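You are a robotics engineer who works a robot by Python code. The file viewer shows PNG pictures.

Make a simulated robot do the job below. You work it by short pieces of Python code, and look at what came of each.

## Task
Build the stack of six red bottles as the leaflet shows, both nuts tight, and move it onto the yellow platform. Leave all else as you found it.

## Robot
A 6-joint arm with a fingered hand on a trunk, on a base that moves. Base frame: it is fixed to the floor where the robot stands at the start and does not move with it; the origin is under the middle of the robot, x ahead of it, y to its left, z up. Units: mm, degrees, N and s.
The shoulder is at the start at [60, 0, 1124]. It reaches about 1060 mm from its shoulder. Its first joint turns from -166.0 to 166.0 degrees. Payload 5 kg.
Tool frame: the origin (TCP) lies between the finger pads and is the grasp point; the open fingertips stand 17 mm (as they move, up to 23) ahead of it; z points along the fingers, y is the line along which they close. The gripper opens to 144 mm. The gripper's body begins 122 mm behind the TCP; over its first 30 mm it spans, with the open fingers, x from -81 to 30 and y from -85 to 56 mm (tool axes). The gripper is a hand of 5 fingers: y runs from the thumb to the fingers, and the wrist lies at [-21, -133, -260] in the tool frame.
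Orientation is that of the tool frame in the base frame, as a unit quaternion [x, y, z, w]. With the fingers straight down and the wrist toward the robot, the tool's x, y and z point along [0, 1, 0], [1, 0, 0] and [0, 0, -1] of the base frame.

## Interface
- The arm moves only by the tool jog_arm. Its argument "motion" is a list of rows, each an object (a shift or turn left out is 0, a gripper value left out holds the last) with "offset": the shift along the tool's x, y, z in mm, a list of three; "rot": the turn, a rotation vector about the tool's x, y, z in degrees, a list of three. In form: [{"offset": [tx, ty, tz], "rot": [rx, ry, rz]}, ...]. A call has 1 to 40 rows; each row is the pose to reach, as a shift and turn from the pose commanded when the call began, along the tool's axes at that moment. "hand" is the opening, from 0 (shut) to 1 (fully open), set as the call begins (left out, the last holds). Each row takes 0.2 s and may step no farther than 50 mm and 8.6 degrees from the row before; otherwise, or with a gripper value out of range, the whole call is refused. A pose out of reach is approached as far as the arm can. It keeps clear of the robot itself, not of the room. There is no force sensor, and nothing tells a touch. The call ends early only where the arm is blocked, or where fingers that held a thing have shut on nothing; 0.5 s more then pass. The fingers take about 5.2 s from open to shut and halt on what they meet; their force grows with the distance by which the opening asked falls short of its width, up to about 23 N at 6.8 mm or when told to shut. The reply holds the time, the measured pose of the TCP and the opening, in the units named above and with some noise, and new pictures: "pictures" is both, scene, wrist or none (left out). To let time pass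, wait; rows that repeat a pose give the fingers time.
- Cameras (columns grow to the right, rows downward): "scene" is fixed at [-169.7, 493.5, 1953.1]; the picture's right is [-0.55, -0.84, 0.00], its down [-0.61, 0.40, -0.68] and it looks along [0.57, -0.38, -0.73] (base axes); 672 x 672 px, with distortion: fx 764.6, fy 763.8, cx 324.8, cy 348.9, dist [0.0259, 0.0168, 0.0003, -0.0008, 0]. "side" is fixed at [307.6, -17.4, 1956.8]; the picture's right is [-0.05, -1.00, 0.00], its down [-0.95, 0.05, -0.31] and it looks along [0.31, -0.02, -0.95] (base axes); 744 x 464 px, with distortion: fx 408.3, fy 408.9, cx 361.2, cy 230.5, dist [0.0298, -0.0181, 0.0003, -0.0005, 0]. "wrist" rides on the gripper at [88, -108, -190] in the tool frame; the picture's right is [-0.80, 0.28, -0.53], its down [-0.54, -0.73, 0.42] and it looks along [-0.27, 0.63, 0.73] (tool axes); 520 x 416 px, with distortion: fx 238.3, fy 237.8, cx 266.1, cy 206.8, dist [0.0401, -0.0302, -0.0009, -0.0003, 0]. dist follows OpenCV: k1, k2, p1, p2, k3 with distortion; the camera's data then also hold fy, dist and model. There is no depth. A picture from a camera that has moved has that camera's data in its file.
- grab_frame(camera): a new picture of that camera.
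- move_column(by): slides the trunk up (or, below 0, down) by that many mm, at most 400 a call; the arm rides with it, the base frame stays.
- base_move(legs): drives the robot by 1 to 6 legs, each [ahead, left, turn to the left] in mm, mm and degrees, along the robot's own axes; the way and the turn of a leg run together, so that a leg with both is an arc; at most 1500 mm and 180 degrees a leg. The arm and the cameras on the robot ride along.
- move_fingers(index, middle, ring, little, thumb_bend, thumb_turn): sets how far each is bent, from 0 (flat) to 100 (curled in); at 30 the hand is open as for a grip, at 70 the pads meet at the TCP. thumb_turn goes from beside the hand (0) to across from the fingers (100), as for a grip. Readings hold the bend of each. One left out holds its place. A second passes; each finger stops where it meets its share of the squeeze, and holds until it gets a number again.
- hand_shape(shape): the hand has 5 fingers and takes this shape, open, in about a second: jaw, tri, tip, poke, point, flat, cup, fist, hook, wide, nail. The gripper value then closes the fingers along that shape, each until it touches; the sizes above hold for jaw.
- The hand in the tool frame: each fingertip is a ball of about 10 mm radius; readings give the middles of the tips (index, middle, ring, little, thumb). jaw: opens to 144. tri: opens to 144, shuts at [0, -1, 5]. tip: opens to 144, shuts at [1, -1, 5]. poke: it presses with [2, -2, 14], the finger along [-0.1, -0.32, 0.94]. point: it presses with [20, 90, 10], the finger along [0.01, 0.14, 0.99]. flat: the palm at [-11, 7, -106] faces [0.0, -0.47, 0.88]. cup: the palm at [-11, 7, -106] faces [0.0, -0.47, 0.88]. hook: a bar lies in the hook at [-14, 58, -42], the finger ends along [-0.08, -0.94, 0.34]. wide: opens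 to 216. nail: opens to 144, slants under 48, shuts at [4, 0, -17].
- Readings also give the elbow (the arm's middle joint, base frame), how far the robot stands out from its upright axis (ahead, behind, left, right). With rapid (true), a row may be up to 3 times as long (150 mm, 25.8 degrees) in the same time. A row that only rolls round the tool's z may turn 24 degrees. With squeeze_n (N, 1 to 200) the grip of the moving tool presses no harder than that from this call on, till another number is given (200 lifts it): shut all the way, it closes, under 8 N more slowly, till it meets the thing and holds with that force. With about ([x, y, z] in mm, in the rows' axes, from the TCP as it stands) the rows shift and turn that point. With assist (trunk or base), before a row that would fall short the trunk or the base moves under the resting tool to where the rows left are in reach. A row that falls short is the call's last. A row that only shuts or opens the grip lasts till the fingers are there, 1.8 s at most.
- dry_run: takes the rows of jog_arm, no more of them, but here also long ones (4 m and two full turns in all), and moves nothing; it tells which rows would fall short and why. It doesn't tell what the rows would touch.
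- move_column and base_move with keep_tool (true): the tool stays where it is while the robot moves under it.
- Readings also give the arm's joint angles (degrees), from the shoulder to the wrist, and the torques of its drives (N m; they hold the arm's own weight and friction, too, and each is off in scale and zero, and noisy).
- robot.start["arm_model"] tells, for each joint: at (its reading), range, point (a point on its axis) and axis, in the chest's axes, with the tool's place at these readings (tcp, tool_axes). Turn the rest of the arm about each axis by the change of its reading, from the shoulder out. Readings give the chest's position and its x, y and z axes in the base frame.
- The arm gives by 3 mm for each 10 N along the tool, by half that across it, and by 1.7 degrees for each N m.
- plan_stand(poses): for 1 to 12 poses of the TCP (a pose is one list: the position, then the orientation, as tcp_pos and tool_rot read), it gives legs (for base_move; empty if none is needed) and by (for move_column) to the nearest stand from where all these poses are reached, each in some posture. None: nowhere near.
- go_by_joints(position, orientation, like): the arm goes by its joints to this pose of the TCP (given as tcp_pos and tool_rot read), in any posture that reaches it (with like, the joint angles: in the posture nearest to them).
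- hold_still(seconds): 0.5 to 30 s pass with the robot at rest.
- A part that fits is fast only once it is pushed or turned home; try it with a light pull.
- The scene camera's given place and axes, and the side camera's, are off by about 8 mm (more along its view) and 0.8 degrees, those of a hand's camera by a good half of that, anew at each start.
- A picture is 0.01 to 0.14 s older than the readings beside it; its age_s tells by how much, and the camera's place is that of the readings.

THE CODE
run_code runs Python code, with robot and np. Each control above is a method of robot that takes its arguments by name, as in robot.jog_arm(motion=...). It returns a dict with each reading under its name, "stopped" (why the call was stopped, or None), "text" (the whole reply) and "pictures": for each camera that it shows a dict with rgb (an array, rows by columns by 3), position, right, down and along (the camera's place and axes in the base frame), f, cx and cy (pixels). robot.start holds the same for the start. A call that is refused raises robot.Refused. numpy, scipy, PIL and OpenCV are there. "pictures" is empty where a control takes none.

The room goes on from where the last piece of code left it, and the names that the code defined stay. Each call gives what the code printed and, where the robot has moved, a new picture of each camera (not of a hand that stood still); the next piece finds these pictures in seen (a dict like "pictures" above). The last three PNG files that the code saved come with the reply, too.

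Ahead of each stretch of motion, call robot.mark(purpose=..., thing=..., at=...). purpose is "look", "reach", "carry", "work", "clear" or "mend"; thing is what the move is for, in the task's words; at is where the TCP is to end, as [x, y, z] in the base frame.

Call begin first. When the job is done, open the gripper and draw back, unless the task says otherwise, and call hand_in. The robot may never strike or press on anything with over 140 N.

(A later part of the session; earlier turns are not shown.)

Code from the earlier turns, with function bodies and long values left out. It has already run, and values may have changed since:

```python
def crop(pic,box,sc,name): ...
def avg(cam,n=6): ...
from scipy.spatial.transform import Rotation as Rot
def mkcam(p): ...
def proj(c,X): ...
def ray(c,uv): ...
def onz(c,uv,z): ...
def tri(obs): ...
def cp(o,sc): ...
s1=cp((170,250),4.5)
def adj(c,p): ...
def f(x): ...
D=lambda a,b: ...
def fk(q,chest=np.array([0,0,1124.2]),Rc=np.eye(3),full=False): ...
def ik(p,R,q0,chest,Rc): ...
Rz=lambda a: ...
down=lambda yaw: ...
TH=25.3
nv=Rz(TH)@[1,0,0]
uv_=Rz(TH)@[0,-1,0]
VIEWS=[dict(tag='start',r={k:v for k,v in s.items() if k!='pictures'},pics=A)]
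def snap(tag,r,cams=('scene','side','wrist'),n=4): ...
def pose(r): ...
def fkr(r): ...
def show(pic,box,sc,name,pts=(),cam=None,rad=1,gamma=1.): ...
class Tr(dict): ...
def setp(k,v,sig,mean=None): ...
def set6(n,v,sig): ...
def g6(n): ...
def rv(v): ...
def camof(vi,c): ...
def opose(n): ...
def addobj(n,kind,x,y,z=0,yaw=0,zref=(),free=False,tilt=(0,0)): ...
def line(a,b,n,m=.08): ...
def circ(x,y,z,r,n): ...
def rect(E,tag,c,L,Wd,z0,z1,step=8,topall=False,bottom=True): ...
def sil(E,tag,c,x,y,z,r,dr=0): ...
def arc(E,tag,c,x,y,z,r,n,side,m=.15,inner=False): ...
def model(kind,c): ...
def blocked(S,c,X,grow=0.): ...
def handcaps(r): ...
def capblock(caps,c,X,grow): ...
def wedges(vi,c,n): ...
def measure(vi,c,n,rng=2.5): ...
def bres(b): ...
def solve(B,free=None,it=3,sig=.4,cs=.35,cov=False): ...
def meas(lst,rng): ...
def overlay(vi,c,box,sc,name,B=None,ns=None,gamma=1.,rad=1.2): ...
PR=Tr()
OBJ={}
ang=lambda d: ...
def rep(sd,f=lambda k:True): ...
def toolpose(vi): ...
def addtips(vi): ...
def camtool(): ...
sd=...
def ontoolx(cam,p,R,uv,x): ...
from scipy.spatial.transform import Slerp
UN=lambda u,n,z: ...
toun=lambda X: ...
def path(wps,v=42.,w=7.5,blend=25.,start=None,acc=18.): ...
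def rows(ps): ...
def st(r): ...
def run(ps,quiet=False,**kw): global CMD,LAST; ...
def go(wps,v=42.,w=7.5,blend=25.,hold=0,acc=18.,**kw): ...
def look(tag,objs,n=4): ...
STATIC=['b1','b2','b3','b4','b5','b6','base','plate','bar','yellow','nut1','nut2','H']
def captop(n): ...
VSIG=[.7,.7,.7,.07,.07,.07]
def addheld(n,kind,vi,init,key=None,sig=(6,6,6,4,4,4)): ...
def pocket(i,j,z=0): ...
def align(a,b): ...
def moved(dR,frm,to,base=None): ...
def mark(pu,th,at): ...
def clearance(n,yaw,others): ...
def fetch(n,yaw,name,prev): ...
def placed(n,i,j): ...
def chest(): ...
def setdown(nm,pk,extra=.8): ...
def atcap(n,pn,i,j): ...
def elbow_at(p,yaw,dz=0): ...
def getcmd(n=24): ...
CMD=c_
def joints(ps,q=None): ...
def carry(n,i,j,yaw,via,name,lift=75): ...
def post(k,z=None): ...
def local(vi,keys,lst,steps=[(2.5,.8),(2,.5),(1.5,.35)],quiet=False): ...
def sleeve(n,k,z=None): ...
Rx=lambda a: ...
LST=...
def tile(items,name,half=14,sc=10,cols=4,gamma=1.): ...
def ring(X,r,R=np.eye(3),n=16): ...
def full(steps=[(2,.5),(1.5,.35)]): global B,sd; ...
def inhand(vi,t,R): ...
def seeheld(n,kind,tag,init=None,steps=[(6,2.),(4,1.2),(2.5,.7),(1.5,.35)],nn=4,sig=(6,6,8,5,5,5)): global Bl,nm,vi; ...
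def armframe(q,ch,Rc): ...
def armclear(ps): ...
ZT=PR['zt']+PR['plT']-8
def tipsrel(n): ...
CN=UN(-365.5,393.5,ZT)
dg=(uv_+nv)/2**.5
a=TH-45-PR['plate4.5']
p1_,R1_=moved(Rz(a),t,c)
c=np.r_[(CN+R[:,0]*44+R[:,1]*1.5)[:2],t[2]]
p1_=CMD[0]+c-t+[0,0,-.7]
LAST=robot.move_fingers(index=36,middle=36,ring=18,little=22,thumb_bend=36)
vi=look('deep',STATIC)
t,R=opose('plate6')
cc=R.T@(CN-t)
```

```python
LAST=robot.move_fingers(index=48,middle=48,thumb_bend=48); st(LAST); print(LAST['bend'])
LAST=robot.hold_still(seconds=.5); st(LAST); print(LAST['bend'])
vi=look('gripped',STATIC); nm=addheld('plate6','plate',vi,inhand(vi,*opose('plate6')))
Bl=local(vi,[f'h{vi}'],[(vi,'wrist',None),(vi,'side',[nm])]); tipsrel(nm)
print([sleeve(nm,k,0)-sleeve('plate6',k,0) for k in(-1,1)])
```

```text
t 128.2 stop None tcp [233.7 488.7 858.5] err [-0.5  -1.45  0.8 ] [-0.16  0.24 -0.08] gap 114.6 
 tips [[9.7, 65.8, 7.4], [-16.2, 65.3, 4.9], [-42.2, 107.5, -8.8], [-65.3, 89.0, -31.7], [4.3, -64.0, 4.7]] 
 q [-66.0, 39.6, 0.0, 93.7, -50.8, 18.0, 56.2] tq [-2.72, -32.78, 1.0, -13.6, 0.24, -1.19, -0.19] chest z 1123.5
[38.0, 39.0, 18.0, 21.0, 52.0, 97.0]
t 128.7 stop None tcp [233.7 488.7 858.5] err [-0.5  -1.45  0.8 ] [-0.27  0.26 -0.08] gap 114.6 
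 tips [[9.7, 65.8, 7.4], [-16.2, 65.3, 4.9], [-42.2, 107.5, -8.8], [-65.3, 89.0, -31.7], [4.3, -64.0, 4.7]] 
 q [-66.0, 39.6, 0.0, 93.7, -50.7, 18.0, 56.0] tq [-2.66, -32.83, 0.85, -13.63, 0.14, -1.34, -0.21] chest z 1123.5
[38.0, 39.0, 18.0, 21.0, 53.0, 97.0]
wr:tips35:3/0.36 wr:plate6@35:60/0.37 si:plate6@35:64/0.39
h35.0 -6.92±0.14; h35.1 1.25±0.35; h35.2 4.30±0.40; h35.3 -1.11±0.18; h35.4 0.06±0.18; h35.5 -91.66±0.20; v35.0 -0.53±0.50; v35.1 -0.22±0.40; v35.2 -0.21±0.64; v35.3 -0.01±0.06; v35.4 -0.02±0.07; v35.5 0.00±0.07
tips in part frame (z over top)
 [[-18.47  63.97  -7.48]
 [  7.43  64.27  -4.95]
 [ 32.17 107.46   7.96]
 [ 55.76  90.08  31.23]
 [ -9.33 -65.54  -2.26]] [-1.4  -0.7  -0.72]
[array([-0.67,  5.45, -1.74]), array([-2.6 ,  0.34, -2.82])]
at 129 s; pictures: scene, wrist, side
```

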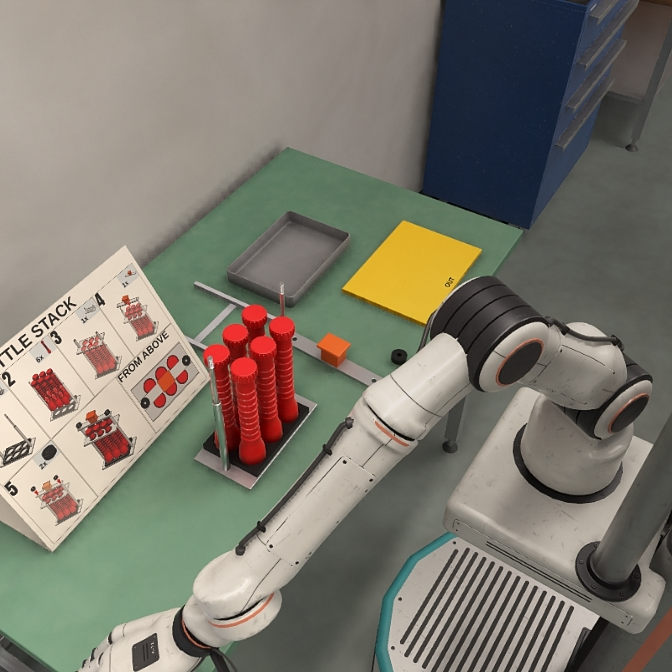

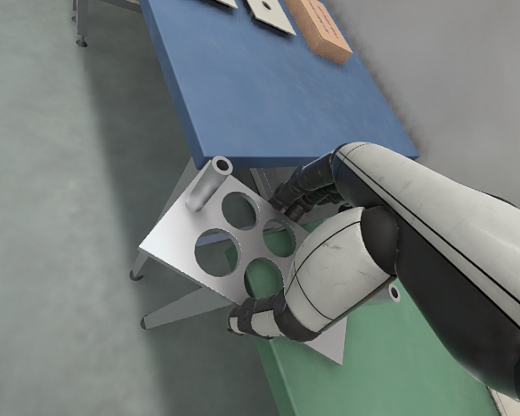

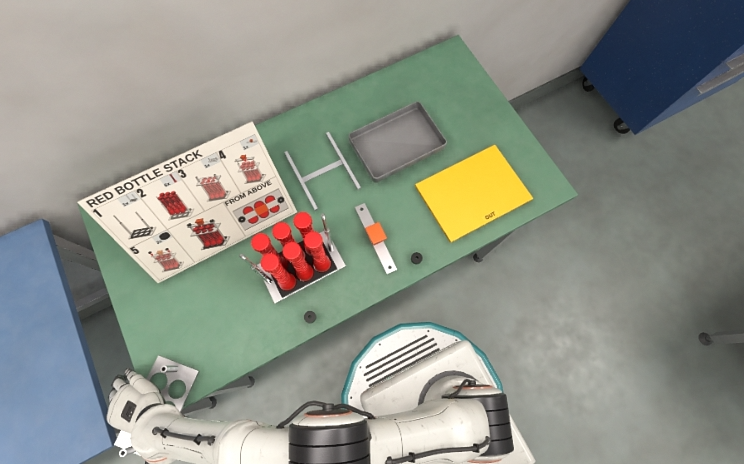

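```python
set6('h35',inhand(vi,*opose('plate6')),(6,6,.3,.2,.2,5)); set6('v35',np.zeros(6),VSIG)
Bl=local(vi,[f'h{vi}'],[(vi,'wrist',None),(vi,'side',[nm])],[(9,3.),(6,2.),(4,1.2),(2.5,.7)])
set6('h35',g6('h35'),(6,6,6,4,4,5))
Bl=local(vi,[f'h{vi}'],[(vi,'wrist',None),(vi,'side',[nm])]); tipsrel(nm)
print([sleeve(nm,k,0)-sleeve('plate6',k,0) for k in(-1,1)])
overlay(vi,'wrist',(130,145,410,380),3.8,'a.png',Bl,[nm,f'tips{vi}'],gamma=.6);
```

```text
wr:tips35:3/0.35 wr:plate6@35:108/0.12 si:plate6@35:70/0.16
h35.0 -6.00±0.06; h35.1 0.51±0.15; h35.2 3.01±0.16; h35.3 0.12±0.09; h35.4 -0.21±0.07; h35.5 -92.96±0.09; v35.0 0.56±0.43; v35.1 -0.51±0.32; v35.2 0.16±0.62; v35.3 0.01±0.06; v35.4 0.03±0.07; v35.5 0.01±0.07
wr:tips35:3/0.35 wr:plate6@35:109/0.09 si:plate6@35:68/0.08
h35.0 -6.04±0.07; h35.1 0.83±0.16; h35.2 3.47±0.20; h35.3 0.20±0.11; h35.4 -0.20±0.08; h35.5 -92.96±0.10; v35.0 0.35±0.44; v35.1 -0.59±0.32; v35.2 0.06±0.62; v35.3 0.01±0.06; v35.4 0.01±0.07; v35.5 0.01±0.07
tips in part frame (z over top)
 [[-19.09  64.08  -6.76]
 [  6.81  64.91  -4.35]
 [ 30.65 108.36   9.4 ]
 [ 54.76  91.    32.15]
 [ -6.99 -65.27  -4.53]] [-0.52 -0.16 -0.19]
[array([ 0.05,  7.88, -0.89]), array([-3.48, -1.21, -0.94])]
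at 129 s; pictures: a.png
```

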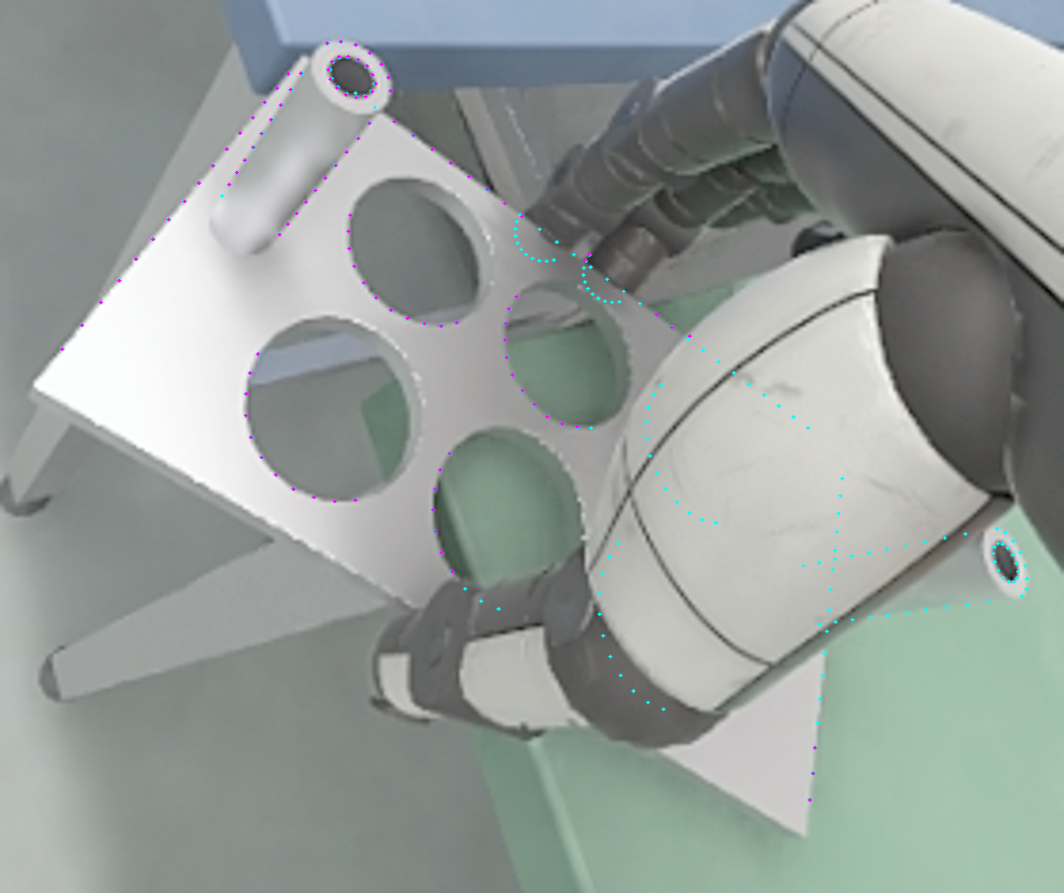

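```python
STATIC.remove('plate6'); mark('carry','hole plate',(post(1)+post(-1))/2-[0,0,80])
r=go([(CMD[0]+[0,0,7],CMD[1])],v=4)
def seeheld(n,kind,tag,init=None,steps=[(4,1.2),(2.5,.7),(1.5,.35)],nn=4,sig=(6,6,8,5,5,5),cs=('scene','side')):
    global vi,nm,Bl
    init=g6(OBJ[nm]['held']) if init is None else init
    vi=look(tag,STATIC,n=nn); nm=addheld(n,kind,vi,init,sig=sig)
    Bl=local(vi,[f'h{vi}'],[(vi,'wrist',None)]+[(vi,c,[nm]) for c in cs],steps)
    p,R=toolpose(vi); print('tool err',p-CMD[0],np.degrees(Rot.from_matrix(R@CMD[1].T).as_rotvec()))
seeheld('plate','plate','lifted',cs=('side',)); tipsrel(nm)
print([sleeve(nm,k,0)-sleeve('plate6',k,0) for k in(-1,1)])
```

```text
t 129.6 stop None tcp [233.7 489.6 865.9] err [-0.5  -0.55  1.2 ] [ 0.03 -0.03 -0.08] gap 115.4 
 tips [[9.7, 65.8, 7.4], [-16.2, 65.3, 4.9], [-42.2, 107.5, -8.8], [-65.3, 89.0, -31.7], [4.3, -64.0, 4.7]] 
 q [-66.1, 38.7, 0.0, 94.0, -51.1, 18.4, 56.2] tq [-2.66, -33.45, 0.64, -14.78, 0.25, -1.48, -0.11] chest z 1124.2
wr:tips36:3/0.53 wr:plate@36:111/0.13 si:plate@36:64/0.11
h36.0 -6.22±0.07; h36.1 0.82±0.17; h36.2 3.87±0.20; h36.3 0.06±0.11; h36.4 0.79±0.08; h36.5 -92.83±0.10; v36.0 -0.72±0.44; v36.1 0.69±0.34; v36.2 -0.44±0.62; v36.3 -0.04±0.06; v36.4 -0.02±0.07; v36.5 0.02±0.07
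tool err [-0.73 -0.41  0.6 ] [-0.02  0.04 -0.1 ]
tips in part frame (z over top)
 [[-19.06  64.12  -6.8 ]
 [  6.8   64.9   -3.94]
 [ 30.5  108.3   10.15]
 [ 54.17  90.93  33.35]
 [ -7.3  -65.26  -4.15]] [-0.73 -0.41  0.6 ]
[array([-0.02,  7.44,  7.88]), array([-3.47, -1.39,  5.13])]
at 130 s; pictures: scene, wrist, side
```

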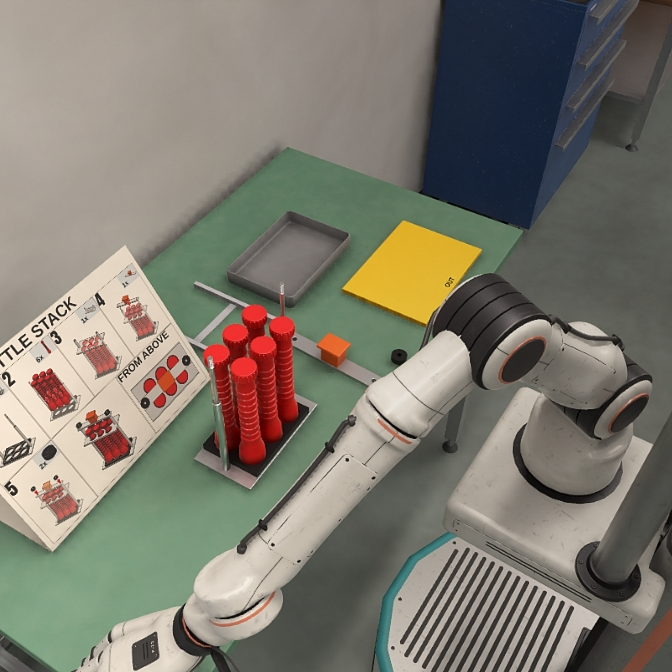

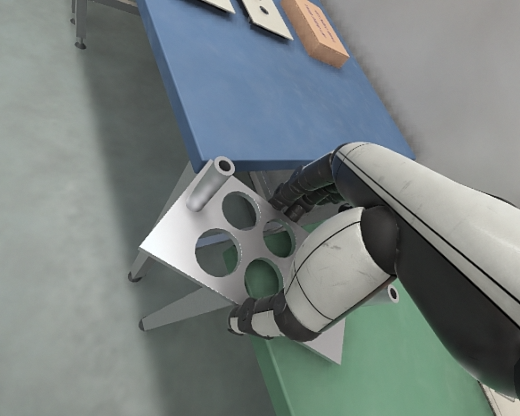

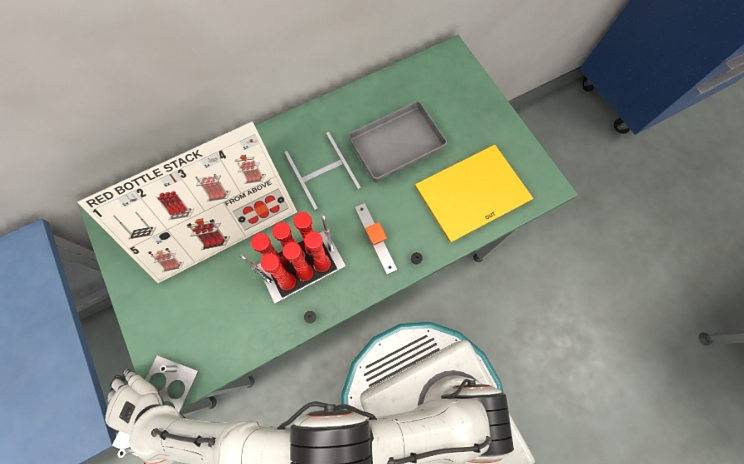

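```python
PB=PR['plT']-8
def target(nm,zb,zlocal,dxy=(0,0)):
    t,R=opose(nm); tb,Rb=opose('base'); return moved(Rb@R.T,t+R[:,2]*zlocal,np.r_[tb[:2]+dxy,post(1)[2]+zb])
pT,RT=target(nm,8,PB); S_=Slerp([0,1],Rot.from_matrix([CMD[1],RT]))
wps=[(CMD[0]+[0,0,24],CMD[1],12,8),(UN(-225,490,925),S_(.55).as_matrix(),25)]
ps=path(wps,v=25,w=4,acc=9); print(joints(ps))
r=run(ps)
seeheld('plate','plate','carrying'); tipsrel(nm)
```

```text
[[-66.12  38.48  93.92 -50.23  18.62  55.09   0.  ]
 [-66.12  37.49  93.89 -48.02  19.47  52.34   0.  ]
 [-65.94  36.35  94.18 -46.62  20.32  50.55   0.  ]
 [-65.36  35.03  95.59 -49.16  21.51  53.97   0.  ]
 [-64.41  33.3   97.53 -52.17  23.05  58.15   0.  ]
 [-63.38  31.62  99.32 -54.57  24.75  61.64   0.  ]
 [-62.3   30.04 100.9  -56.39  26.55  64.45   0.  ]
 [-61.17  28.56 102.29 -57.76  28.41  66.73   0.  ]
 [-60.19  27.41 103.3  -58.61  29.98  68.28   0.  ]
 [-59.59  26.75 103.85 -59.03  30.94  69.08   0.  ]
 [-59.39  26.54 104.02 -59.15  31.27  69.33   0.  ]]
t 132.2 stop None tcp [346.5 411.8 924.3] err [-0.34 -1.02 -0.7 ] [ 0.12  0.45 -0.14] gap 115.4 
 tips [[9.7, 65.8, 7.4], [-16.2, 65.3, 4.9], [-41.3, 107.3, -9.1], [-65.3, 89.0, -31.7], [4.3, -64.0, 4.7]] 
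 q [-59.3, 26.5, 0.0, 104.0, -58.7, 31.2, 69.2] tq [-2.03, -31.09, 1.18, -15.26, -0.43, -0.87, -0.04] chest z 1124.2
wr:base:19/0.09 wr:tips37:3/0.31 wr:plate@37:109/0.15 sc:plate@37:89/0.10 si:plate@37:90/0.11
h37.0 -6.30±0.07; h37.1 0.70±0.16; h37.2 3.80±0.18; h37.3 0.01±0.09; h37.4 0.81±0.07; h37.5 -92.82±0.08; v37.0 -0.51±0.24; v37.1 0.50±0.24; v37.2 -0.16±0.29; v37.3 -0.00±0.06; v37.4 -0.05±0.05; v37.5 0.07±0.06
tool err [-0.94 -0.13  0.03] [ 0.16  0.43 -0.1 ]
tips in part frame (z over top)
 [[-19.14  64.24  -6.93]
 [  6.72  65.01  -4.06]
 [ 29.52 108.19  10.3 ]
 [ 54.07  91.07  33.23]
 [ -7.39 -65.14  -4.17]] [-0.94 -0.13  0.03]
at 132 s; pictures: scene, wrist, side
```

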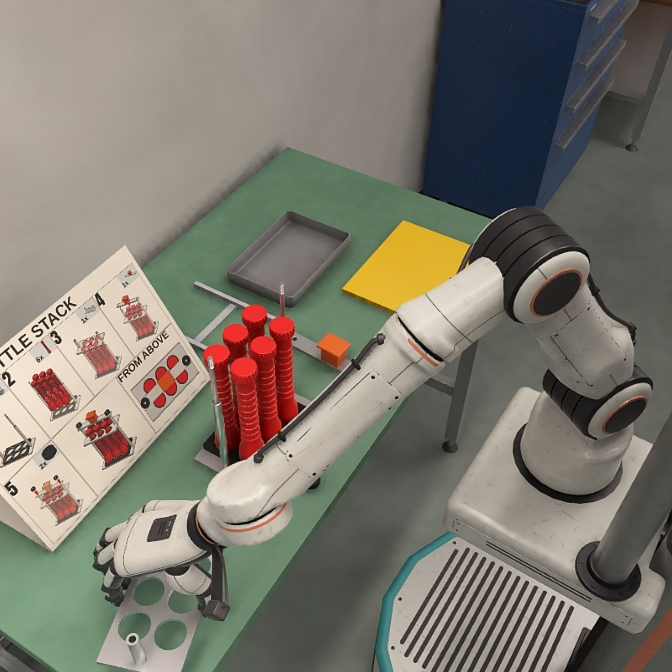

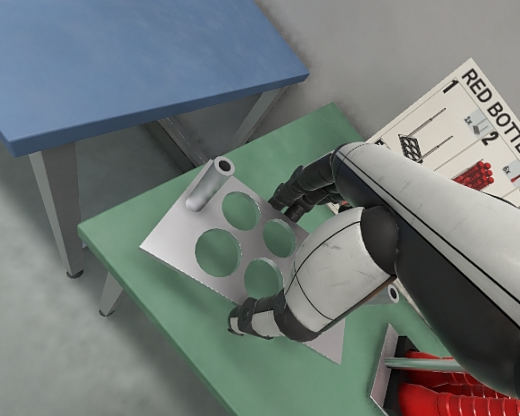

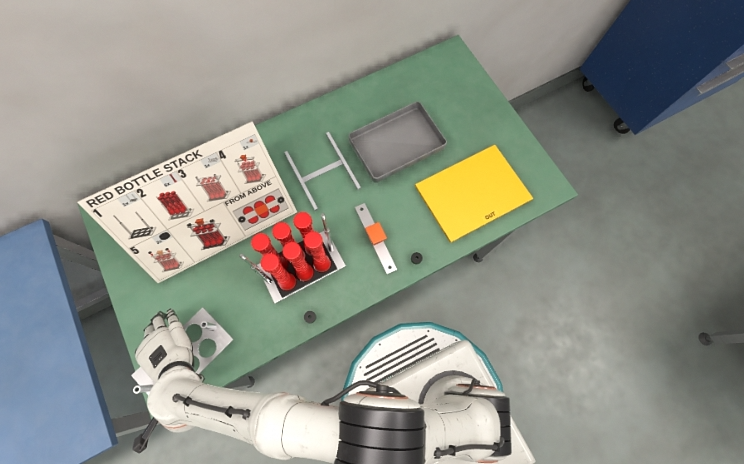

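```python
pT,RT=target(nm,5,PB); zc=pT[2]+26
wps=[(UN(-135,540,zc),RT,40,35),(np.r_[pT[:2],zc],RT,38,14),(pT,RT,10)]
r=go(wps,v=40,acc=12)
seeheld('plate','plate','over posts',nn=6)
def holes(nm,zl):
    e=[toun(sleeve(nm,k,zl)-post(k)) for k in(-1,1)]; R=opose(nm)[1]; print('hole-post (u,n,z): left',e[0],'right',e[1],'tilt',np.degrees(toun(R[:,2])[:2])); return np.array(e)
holes(nm,PB)
overlay(vi,'wrist',(110,140,410,400),3.6,'a.png',Bl,[nm,'base'],gamma=.8); overlay(vi,'scene',(160,230,340,500),4,'b.png',Bl,[nm,'base'],gamma=.8); overlay(vi,'side',(210,180,360,320),6,'c.png',Bl,[nm],gamma=.8);
```

```text
t 136.5 stop None tcp [ 575.8  138.4 1153. ] err [ 0.96 -0.9  -0.28] [0.08 0.09 0.16] gap 115.4 
 tips [[9.7, 65.8, 7.4], [-16.2, 65.3, 4.9], [-41.3, 107.3, -9.1], [-65.3, 89.0, -31.7], [4.3, -64.0, 4.7]] 
 q [-24.4, -9.1, 0.0, 113.7, -31.3, 48.4, 16.5] tq [-2.5, -18.72, 0.94, -18.14, -0.27, -2.69, -0.07] chest z 1124.2
wr:base:97/0.14 wr:bar:48/0.10 wr:yellow:32/0.04 wr:nut2:29/0.17 wr:p2:11/0.39 wr:p3:8/1.27 wr:p4:10/0.93 wr:p6:3/1.18 wr:tips38:3/0.29 wr:plate@38:107/0.14 sc:plate@38:101/0.11 si:plate@38:80/0.09
h38.0 -6.31±0.07; h38.1 0.92±0.16; h38.2 3.79±0.17; h38.3 0.07±0.09; h38.4 0.82±0.06; h38.5 -92.65±0.08; v38.0 0.28±0.17; v38.1 -0.23±0.19; v38.2 -0.80±0.24; v38.3 0.06±0.03; v38.4 -0.10±0.03; v38.5 -0.03±0.02
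tool err [-0.21 -0.05 -0.32] [0.12 0.17 0.05]
hole-post (u,n,z): left [0.55 0.26 4.32] right [0.55 1.34 5.08] tilt [-0.23 -0.03]
at 136 s; pictures: scene, wrist, side, a.png, b.png, c.png
```

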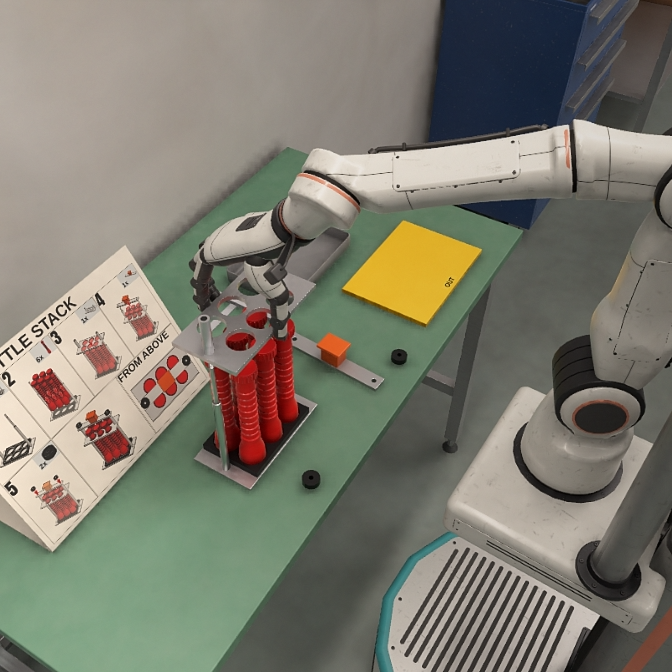

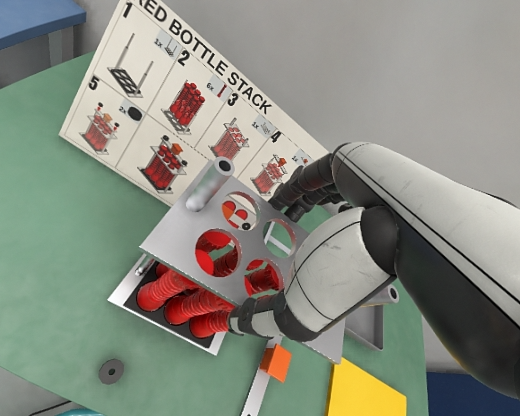

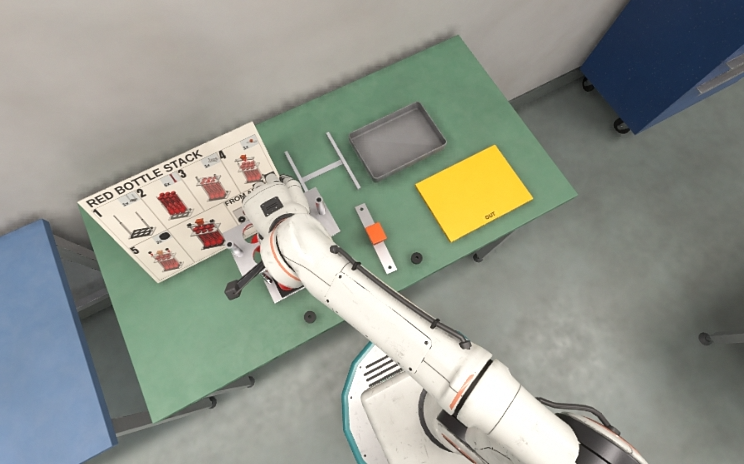

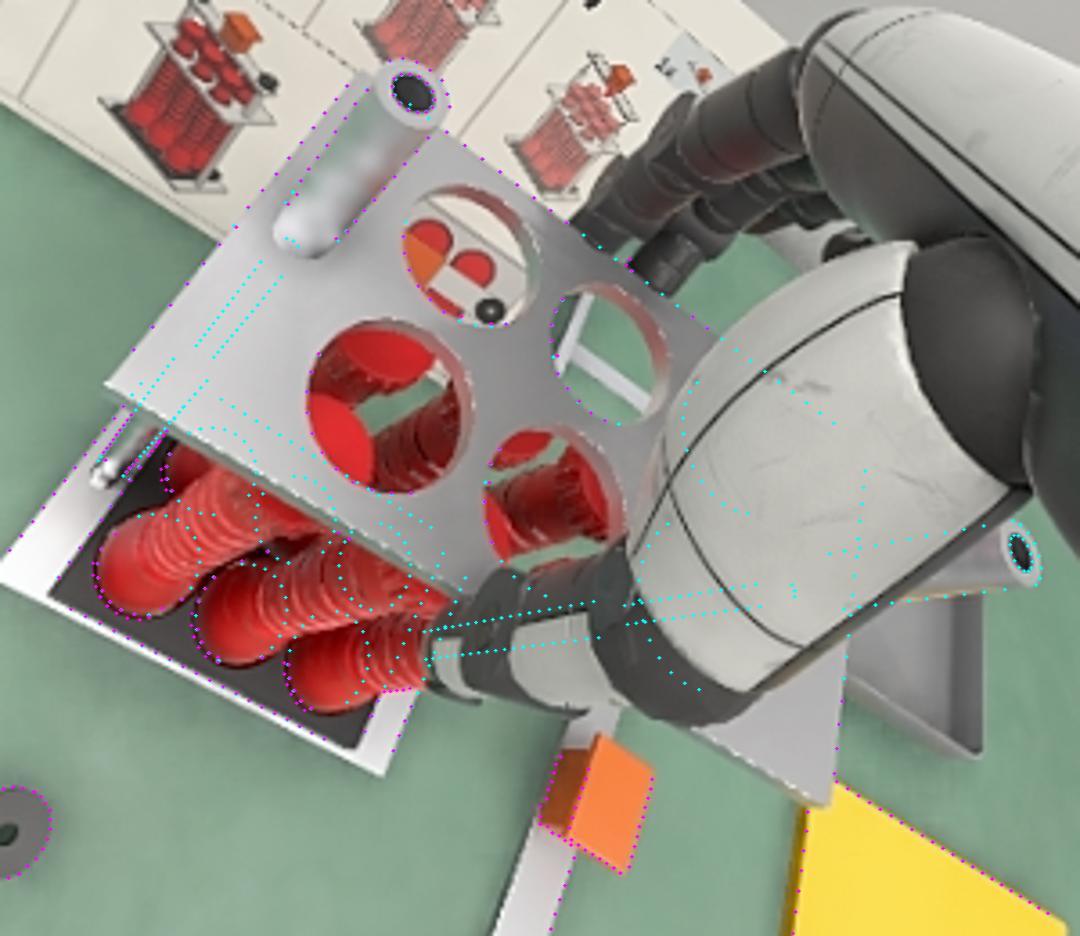

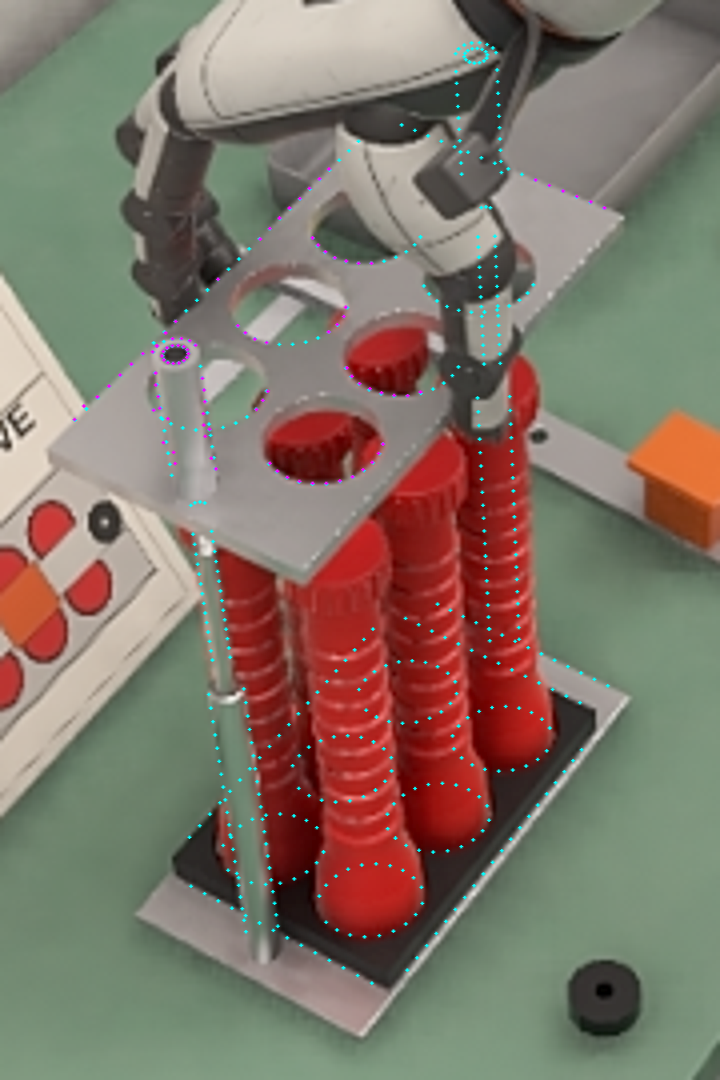

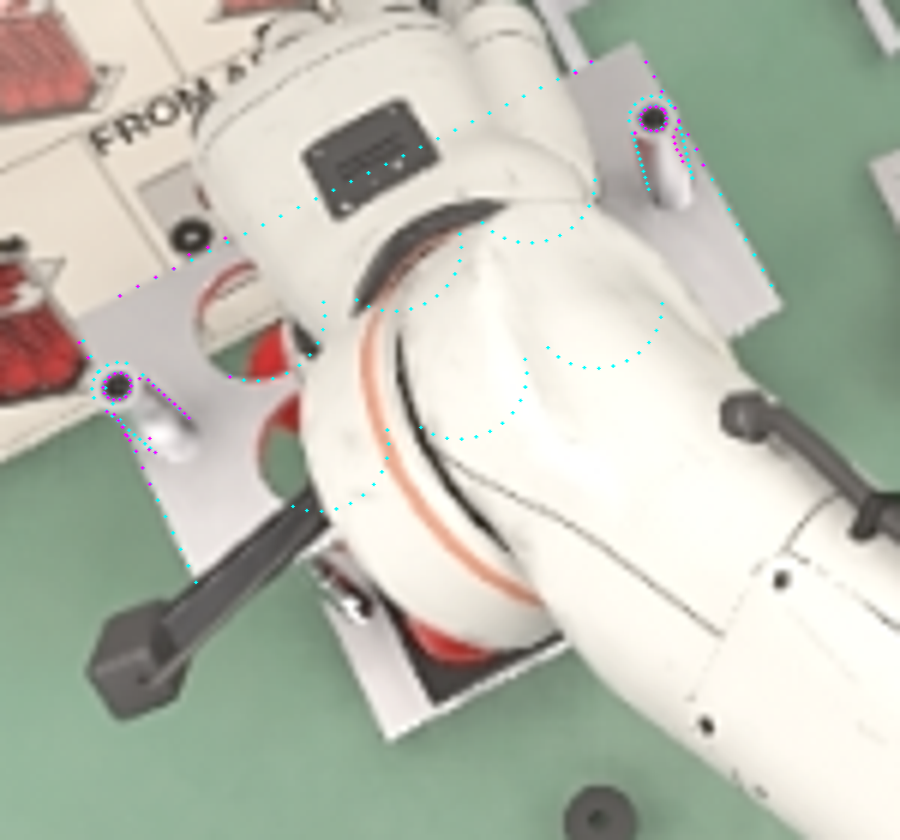

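```python
LST+=[(38,'wrist',['base','bar','yellow','nut2','plate@38']),(38,'scene',['plate@38']),(38,'side',['plate@38']),(37,'wrist',['plate@37']),(37,'scene',['plate@37']),(37,'side',['plate@37']),(23,'wrist',['plate2','nut2']),(23,'scene',['plate2']),(23,'side',['plate2'])]
full([(1.5,.35)]); rep(sd,lambda k:k[:3] in('bas','zt','spa','pH','slH','slh','phr','h38')); holes(nm,PB)
pT,RT=target(nm,1.5,PB)
r=go([(pT,RT)],v=2)
seeheld('plate','plate','just over posts',nn=6,steps=[(2,.5),(1.5,.35)]); holes(nm,PB);
```

```text
11482 0.12177469847167037
base.0 577.60±0.30; base.1 134.34±0.21; base.5 -64.61±0.04; h38.0 -6.29±0.17; h38.1 0.98±0.28; h38.2 3.78±0.78; h38.3 0.09±0.10; h38.4 0.82±0.07; h38.5 -92.65±0.08; pH 284.67±0.29; phr 22.32±0.06; slH 69.24±0.22; slh 4.58±0.06; span 188.02±0.15; zt 855.01±0.78
hole-post (u,n,z): left [0.54 0.31 4.24] right [0.54 1.46 5.02] tilt [-0.24 -0.01]
t 137.1 stop None tcp [ 573.9  138.3 1148.8] err [ 0.04 -1.1  -1.38] [-0.17  0.13 -0.1 ] gap 115.4 
 tips [[9.7, 65.8, 7.4], [-16.2, 65.3, 4.9], [-41.3, 107.3, -9.1], [-65.3, 89.0, -31.7], [4.3, -64.0, 4.7]] 
 q [-24.6, -9.1, 0.0, 114.2, -32.0, 48.2, 17.7] tq [-2.73, -18.74, 0.76, -17.61, -0.29, -2.61, -0.07] chest z 1124.1
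wr:base:91/0.17 wr:bar:45/0.10 wr:yellow:34/0.05 wr:nut2:29/0.16 wr:p2:9/0.45 wr:p3:7/1.01 wr:p4:10/1.08 wr:plate@39:109/0.16 sc:plate@39:93/0.10 si:plate@39:88/0.13
h39.0 -6.27±0.06; h39.1 1.08±0.16; h39.2 3.40±0.19; h39.3 -0.09±0.09; h39.4 0.83±0.06; h39.5 -92.51±0.08; v39.0 0.09±0.17; v39.1 -1.10±0.19; v39.2 0.89±0.25; v39.3 -0.03±0.03; v39.4 -0.07±0.03; v39.5 0.03±0.02
tool err [ 0.24 -0.59 -0.69] [-0.19  0.16 -0.11]
hole-post (u,n,z): left [0.77 0.13 1.22] right [0.77 0.1  2.07] tilt [-0.26 -0.05]
at 137 s; pictures: scene, wrist, side
```

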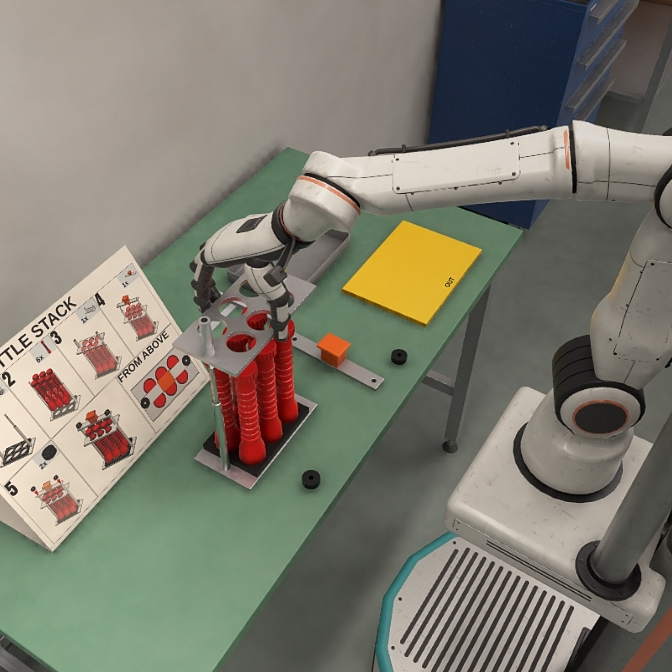

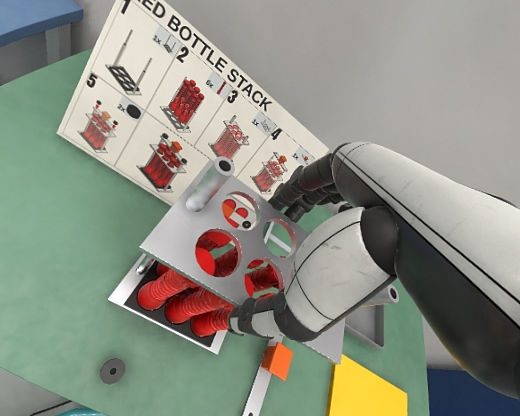

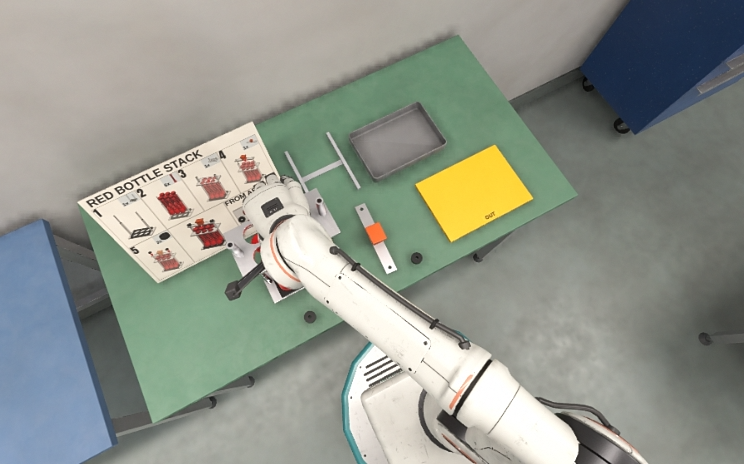

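```python
p0_,R0_=CMD; d=-.85*uv_
r=run([(p0_+d+[0,0,-z],R0_) for z in (.6,1.8,3.6,5.5)])
seeheld('plate','plate','starting',nn=4,steps=[(3,.8),(2,.5),(1.5,.35)]); holes(nm,PB);
```

```text
t 138.4 stop None tcp [ 575.   139.4 1143.6] err [ 1.5  -0.77 -1.08] [-0.17  0.13 -0.26] gap 115.4 
 tips [[9.7, 65.8, 7.4], [-16.2, 65.3, 4.9], [-41.3, 107.3, -9.1], [-65.3, 89.0, -31.7], [4.3, -64.0, 4.7]] 
 q [-24.7, -8.8, 0.0, 114.6, -32.1, 47.4, 18.5] tq [-2.88, -18.21, 0.66, -17.89, -0.28, -2.62, -0.05] chest z 1124.1
wr:base:93/0.15 wr:bar:47/0.12 wr:yellow:33/0.05 wr:nut2:29/0.20 wr:p2:8/0.30 wr:p3:8/0.96 wr:p4:10/0.85 wr:plate@40:103/0.12 sc:plate@40:101/0.09 si:plate@40:84/0.11
h40.0 -6.30±0.06; h40.1 1.03±0.16; h40.2 3.75±0.19; h40.3 0.04±0.10; h40.4 0.84±0.06; h40.5 -92.65±0.07; v40.0 0.70±0.16; v40.1 0.01±0.19; v40.2 0.30±0.24; v40.3 0.02±0.03; v40.4 -0.08±0.03; v40.5 0.00±0.02
tool err [ 0.61 -0.47 -0.48] [-0.1   0.14 -0.12]
hole-post (u,n,z): left [ 0.    0.71 -4.29] right [ 0.    0.18 -3.72] tilt [-0.17  0.02]
at 138 s; pictures: scene, wrist, side
```

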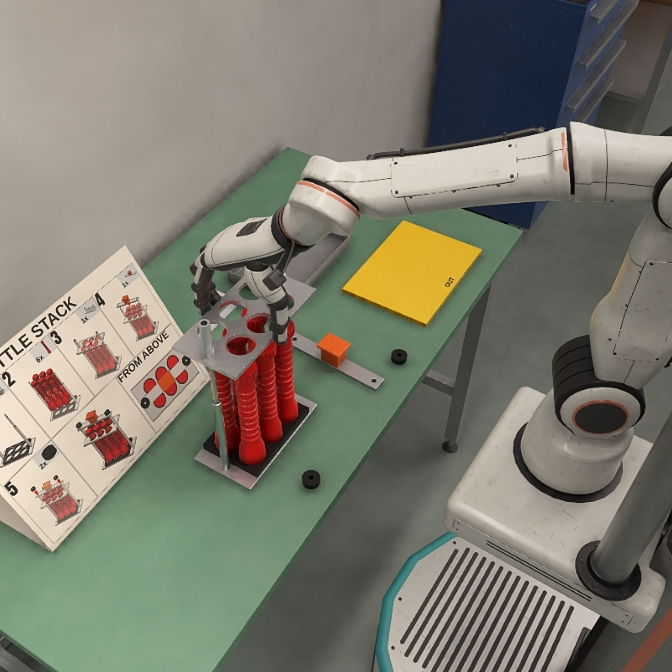

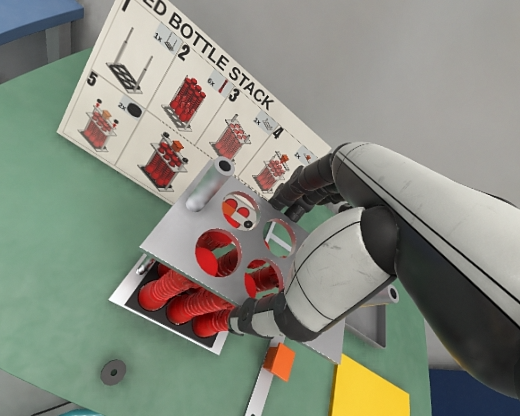

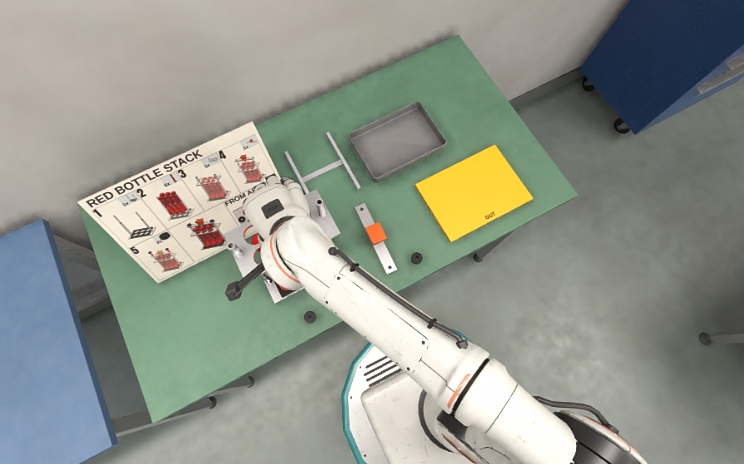

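```python
def onpost(v,c,k,uv):
    zz=np.arange(150,300,.1); t,R=opose('base'); X=t+R[:,0]*k*PR['span']/2+np.outer(zz,[0,0,1]); return zz[np.argmin(np.linalg.norm(proj(camof(v,c),X)-uv,axis=1))]
print('shoulder',onpost(4,'wrist',-1,cp((70,110),8)(497,692)),onpost(0,'scene',-1,s1(210,686)),onpost(0,'scene',1,s1(511,357)),'thread end',onpost(4,'wrist',-1,cp((70,110),8)(588,358)),PR['pH'])
p0_,R0_=CMD; d=-.3*nv
r=go([(p0_+d+[0,0,-37],R0_,10),(p0_+d+[0,0,-46],R0_,3.5)],v=10,acc=5,blend=2)
seeheld('plate','plate','at caps',nn=4,steps=[(3,.8),(2,.5),(1.5,.35)]); holes(nm,PB);
```

```text
shoulder 182.19999999999817 180.89999999999824 179.6999999999983 thread end 263.8999999999935 284.66688677897145
t 140.4 stop None tcp [ 573.4  139.7 1098.6] err [ 0.17 -0.34 -0.08] [-0.17  0.13 -0.1 ] gap 115.4 
 tips [[9.7, 65.8, 7.4], [-16.2, 65.3, 4.9], [-41.3, 107.3, -9.1], [-65.3, 89.0, -31.7], [3.4, -63.8, 4.2]] 
 q [-24.8, -6.9, 0.0, 119.4, -33.2, 40.2, 24.5] tq [-2.18, -18.78, 0.81, -17.28, -0.11, -2.48, -0.04] chest z 1124.1
wr:base:75/0.12 wr:bar:44/0.11 wr:yellow:33/0.05 wr:nut2:29/0.10 wr:p2:6/0.22 wr:p3:7/0.91 wr:p4:10/0.93 wr:plate@41:108/0.11 sc:plate@41:106/0.20 si:plate@41:100/0.13
h41.0 -6.30±0.06; h41.1 0.87±0.15; h41.2 3.77±0.18; h41.3 -0.03±0.09; h41.4 1.16±0.06; h41.5 -92.65±0.08; v41.0 -0.51±0.17; v41.1 -0.71±0.19; v41.2 -1.09±0.23; v41.3 0.02±0.03; v41.4 -0.06±0.03; v41.5 0.06±0.02
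tool err [ 0.57  0.05 -0.45] [-0.11  0.15 -0.08]
hole-post (u,n,z): left [ -0.52   0.38 -49.76] right [ -0.52  -0.02 -50.22] tilt [ 0.14 -0.02]
at 140 s; pictures: scene, wrist, side
```

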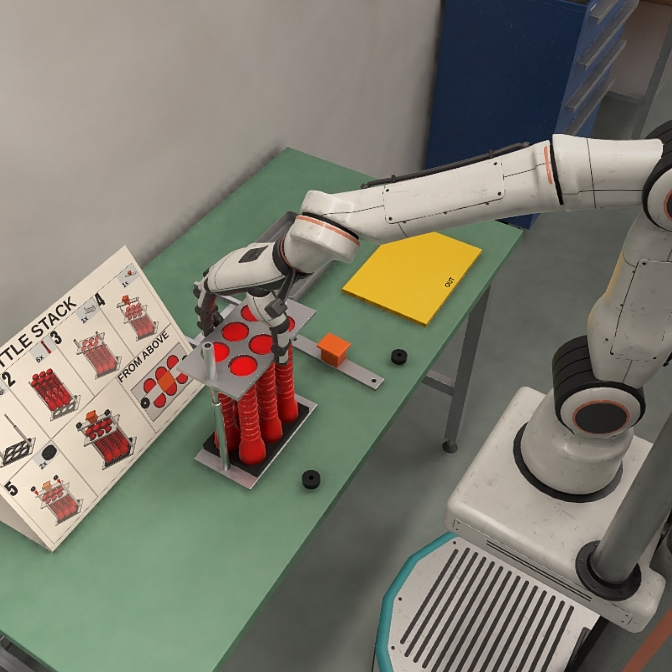

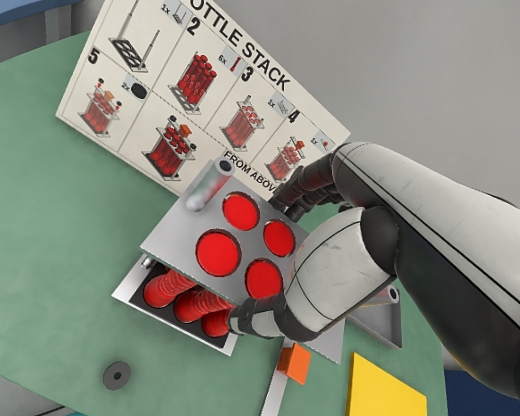

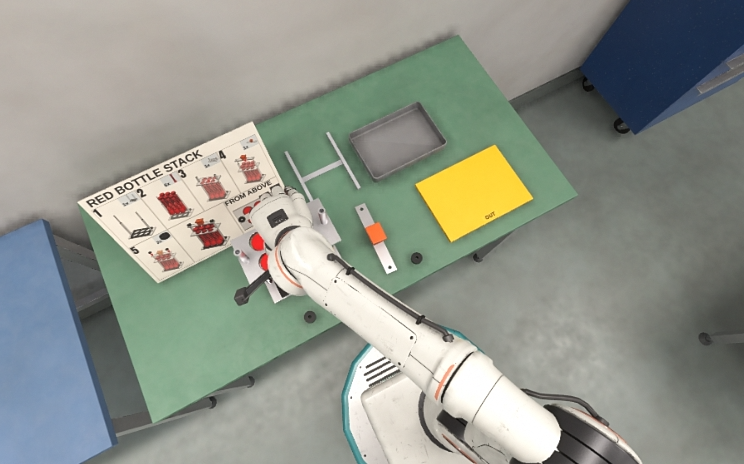

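```python
p0_,R0_=CMD
r=go([(p0_+.3*uv_+[0,0,-47],R0_,9)],v=9,acc=4)
seeheld('plate','plate','near seat',nn=4,steps=[(3,.8),(2,.5),(1.5,.35)]); e=holes(nm,PB)
print(g6(f'h{vi}')-g6('h41'))
if abs(e[:,2].mean()+97)<1.3 and abs(g6(f'h{vi}')-g6('h41')).max()<.9:
    r=go([(CMD[0]+[0,0,-7.5],R0_)],v=3,acc=3)
    seeheld('plate','plate','seated',nn=4,steps=[(3,.8),(2,.5),(1.5,.35)]); e=holes(nm,PB)
overlay(vi,'wrist',(110,110,430,400),3.2,'a.png',None,[nm],gamma=.8); overlay(vi,'scene',(160,260,340,500),4,'b.png',None,[nm],gamma=.8);
```

```text
t 142.3 stop None tcp [ 572.6  139.3 1051.9] err [-0.75 -0.47  0.22] [-0.17  0.13 -0.1 ] gap 115.4 
 tips [[9.7, 65.8, 7.4], [-16.2, 65.3, 4.9], [-41.3, 107.3, -9.1], [-65.3, 89.0, -31.7], [3.4, -63.8, 4.2]] 
 q [-24.8, -4.2, 0.0, 123.7, -36.1, 32.8, 32.2] tq [-3.01, -18.81, 0.98, -17.11, -0.17, -2.27, -0.02] chest z 1124.1
wr:base:64/0.15 wr:bar:41/0.10 wr:yellow:22/0.03 wr:nut2:29/0.10 wr:p2:6/0.18 wr:p3:10/0.83 wr:p4:17/0.61 wr:p5:14/0.19 wr:p6:20/0.13 wr:plate@42:68/0.08 sc:plate@42:57/0.15 si:plate@42:68/0.16
h42.0 -6.41±0.07; h42.1 0.94±0.20; h42.2 3.79±0.24; h42.3 0.04±0.23; h42.4 1.04±0.11; h42.5 -92.63±0.12; v42.0 -1.15±0.19; v42.1 0.57±0.22; v42.2 -1.25±0.23; v42.3 0.03±0.04; v42.4 0.01±0.03; v42.5 -0.05±0.03
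tool err [-0.   -0.09 -1.14] [-0.15  0.13 -0.1 ]
hole-post (u,n,z): left [ -0.2   -0.12 -97.74] right [ -0.2   -0.54 -97.65] tilt [-0.03  0.04]
[-0.11  0.07  0.02  0.06 -0.12  0.02]
t 143.4 stop None tcp [ 574.5  139.7 1046.5] err [ 1.15 -0.07  2.32] [-0.07  0.08 -0.16] gap 115.0 
 tips [[9.7, 65.8, 7.4], [-16.2, 65.3, 4.9], [-41.3, 107.3, -9.1], [-65.3, 89.0, -31.7], [3.4, -63.8, 4.2]] 
 q [-24.7, -3.8, 0.0, 124.1, -36.6, 31.8, 33.3] tq [-2.1, -15.83, 0.64, -14.11, -0.22, -1.81, -0.14] chest z 1124.3
wr:base:65/0.15 wr:bar:43/0.11 wr:yellow:22/0.05 wr:nut2:29/0.13 wr:p2:6/0.27 wr:p3:9/0.74 wr:p4:13/0.42 wr:p5:12/0.16 wr:p6:18/0.10 wr:plate@43:66/0.10 sc:plate@43:56/0.13 si:plate@43:70/0.15
h43.0 -6.27±0.07; h43.1 1.06±0.20; h43.2 3.36±0.24; h43.3 0.16±0.24; h43.4 1.11±0.11; h43.5 -92.56±0.12; v43.0 -0.52±0.19; v43.1 0.31±0.23; v43.2 -0.24±0.23; v43.3 0.05±0.04; v43.4 -0.00±0.03; v43.5 -0.10±0.03
tool err [ 0.16 -0.    1.69] [-0.01  0.01 -0.09]
hole-post (u,n,z): left [  -0.38    0.05 -101.77] right [  -0.38   -0.08 -102.12] tilt [0.11 0.  ]
at 143 s; pictures: scene, wrist, side, a.png, b.png
```

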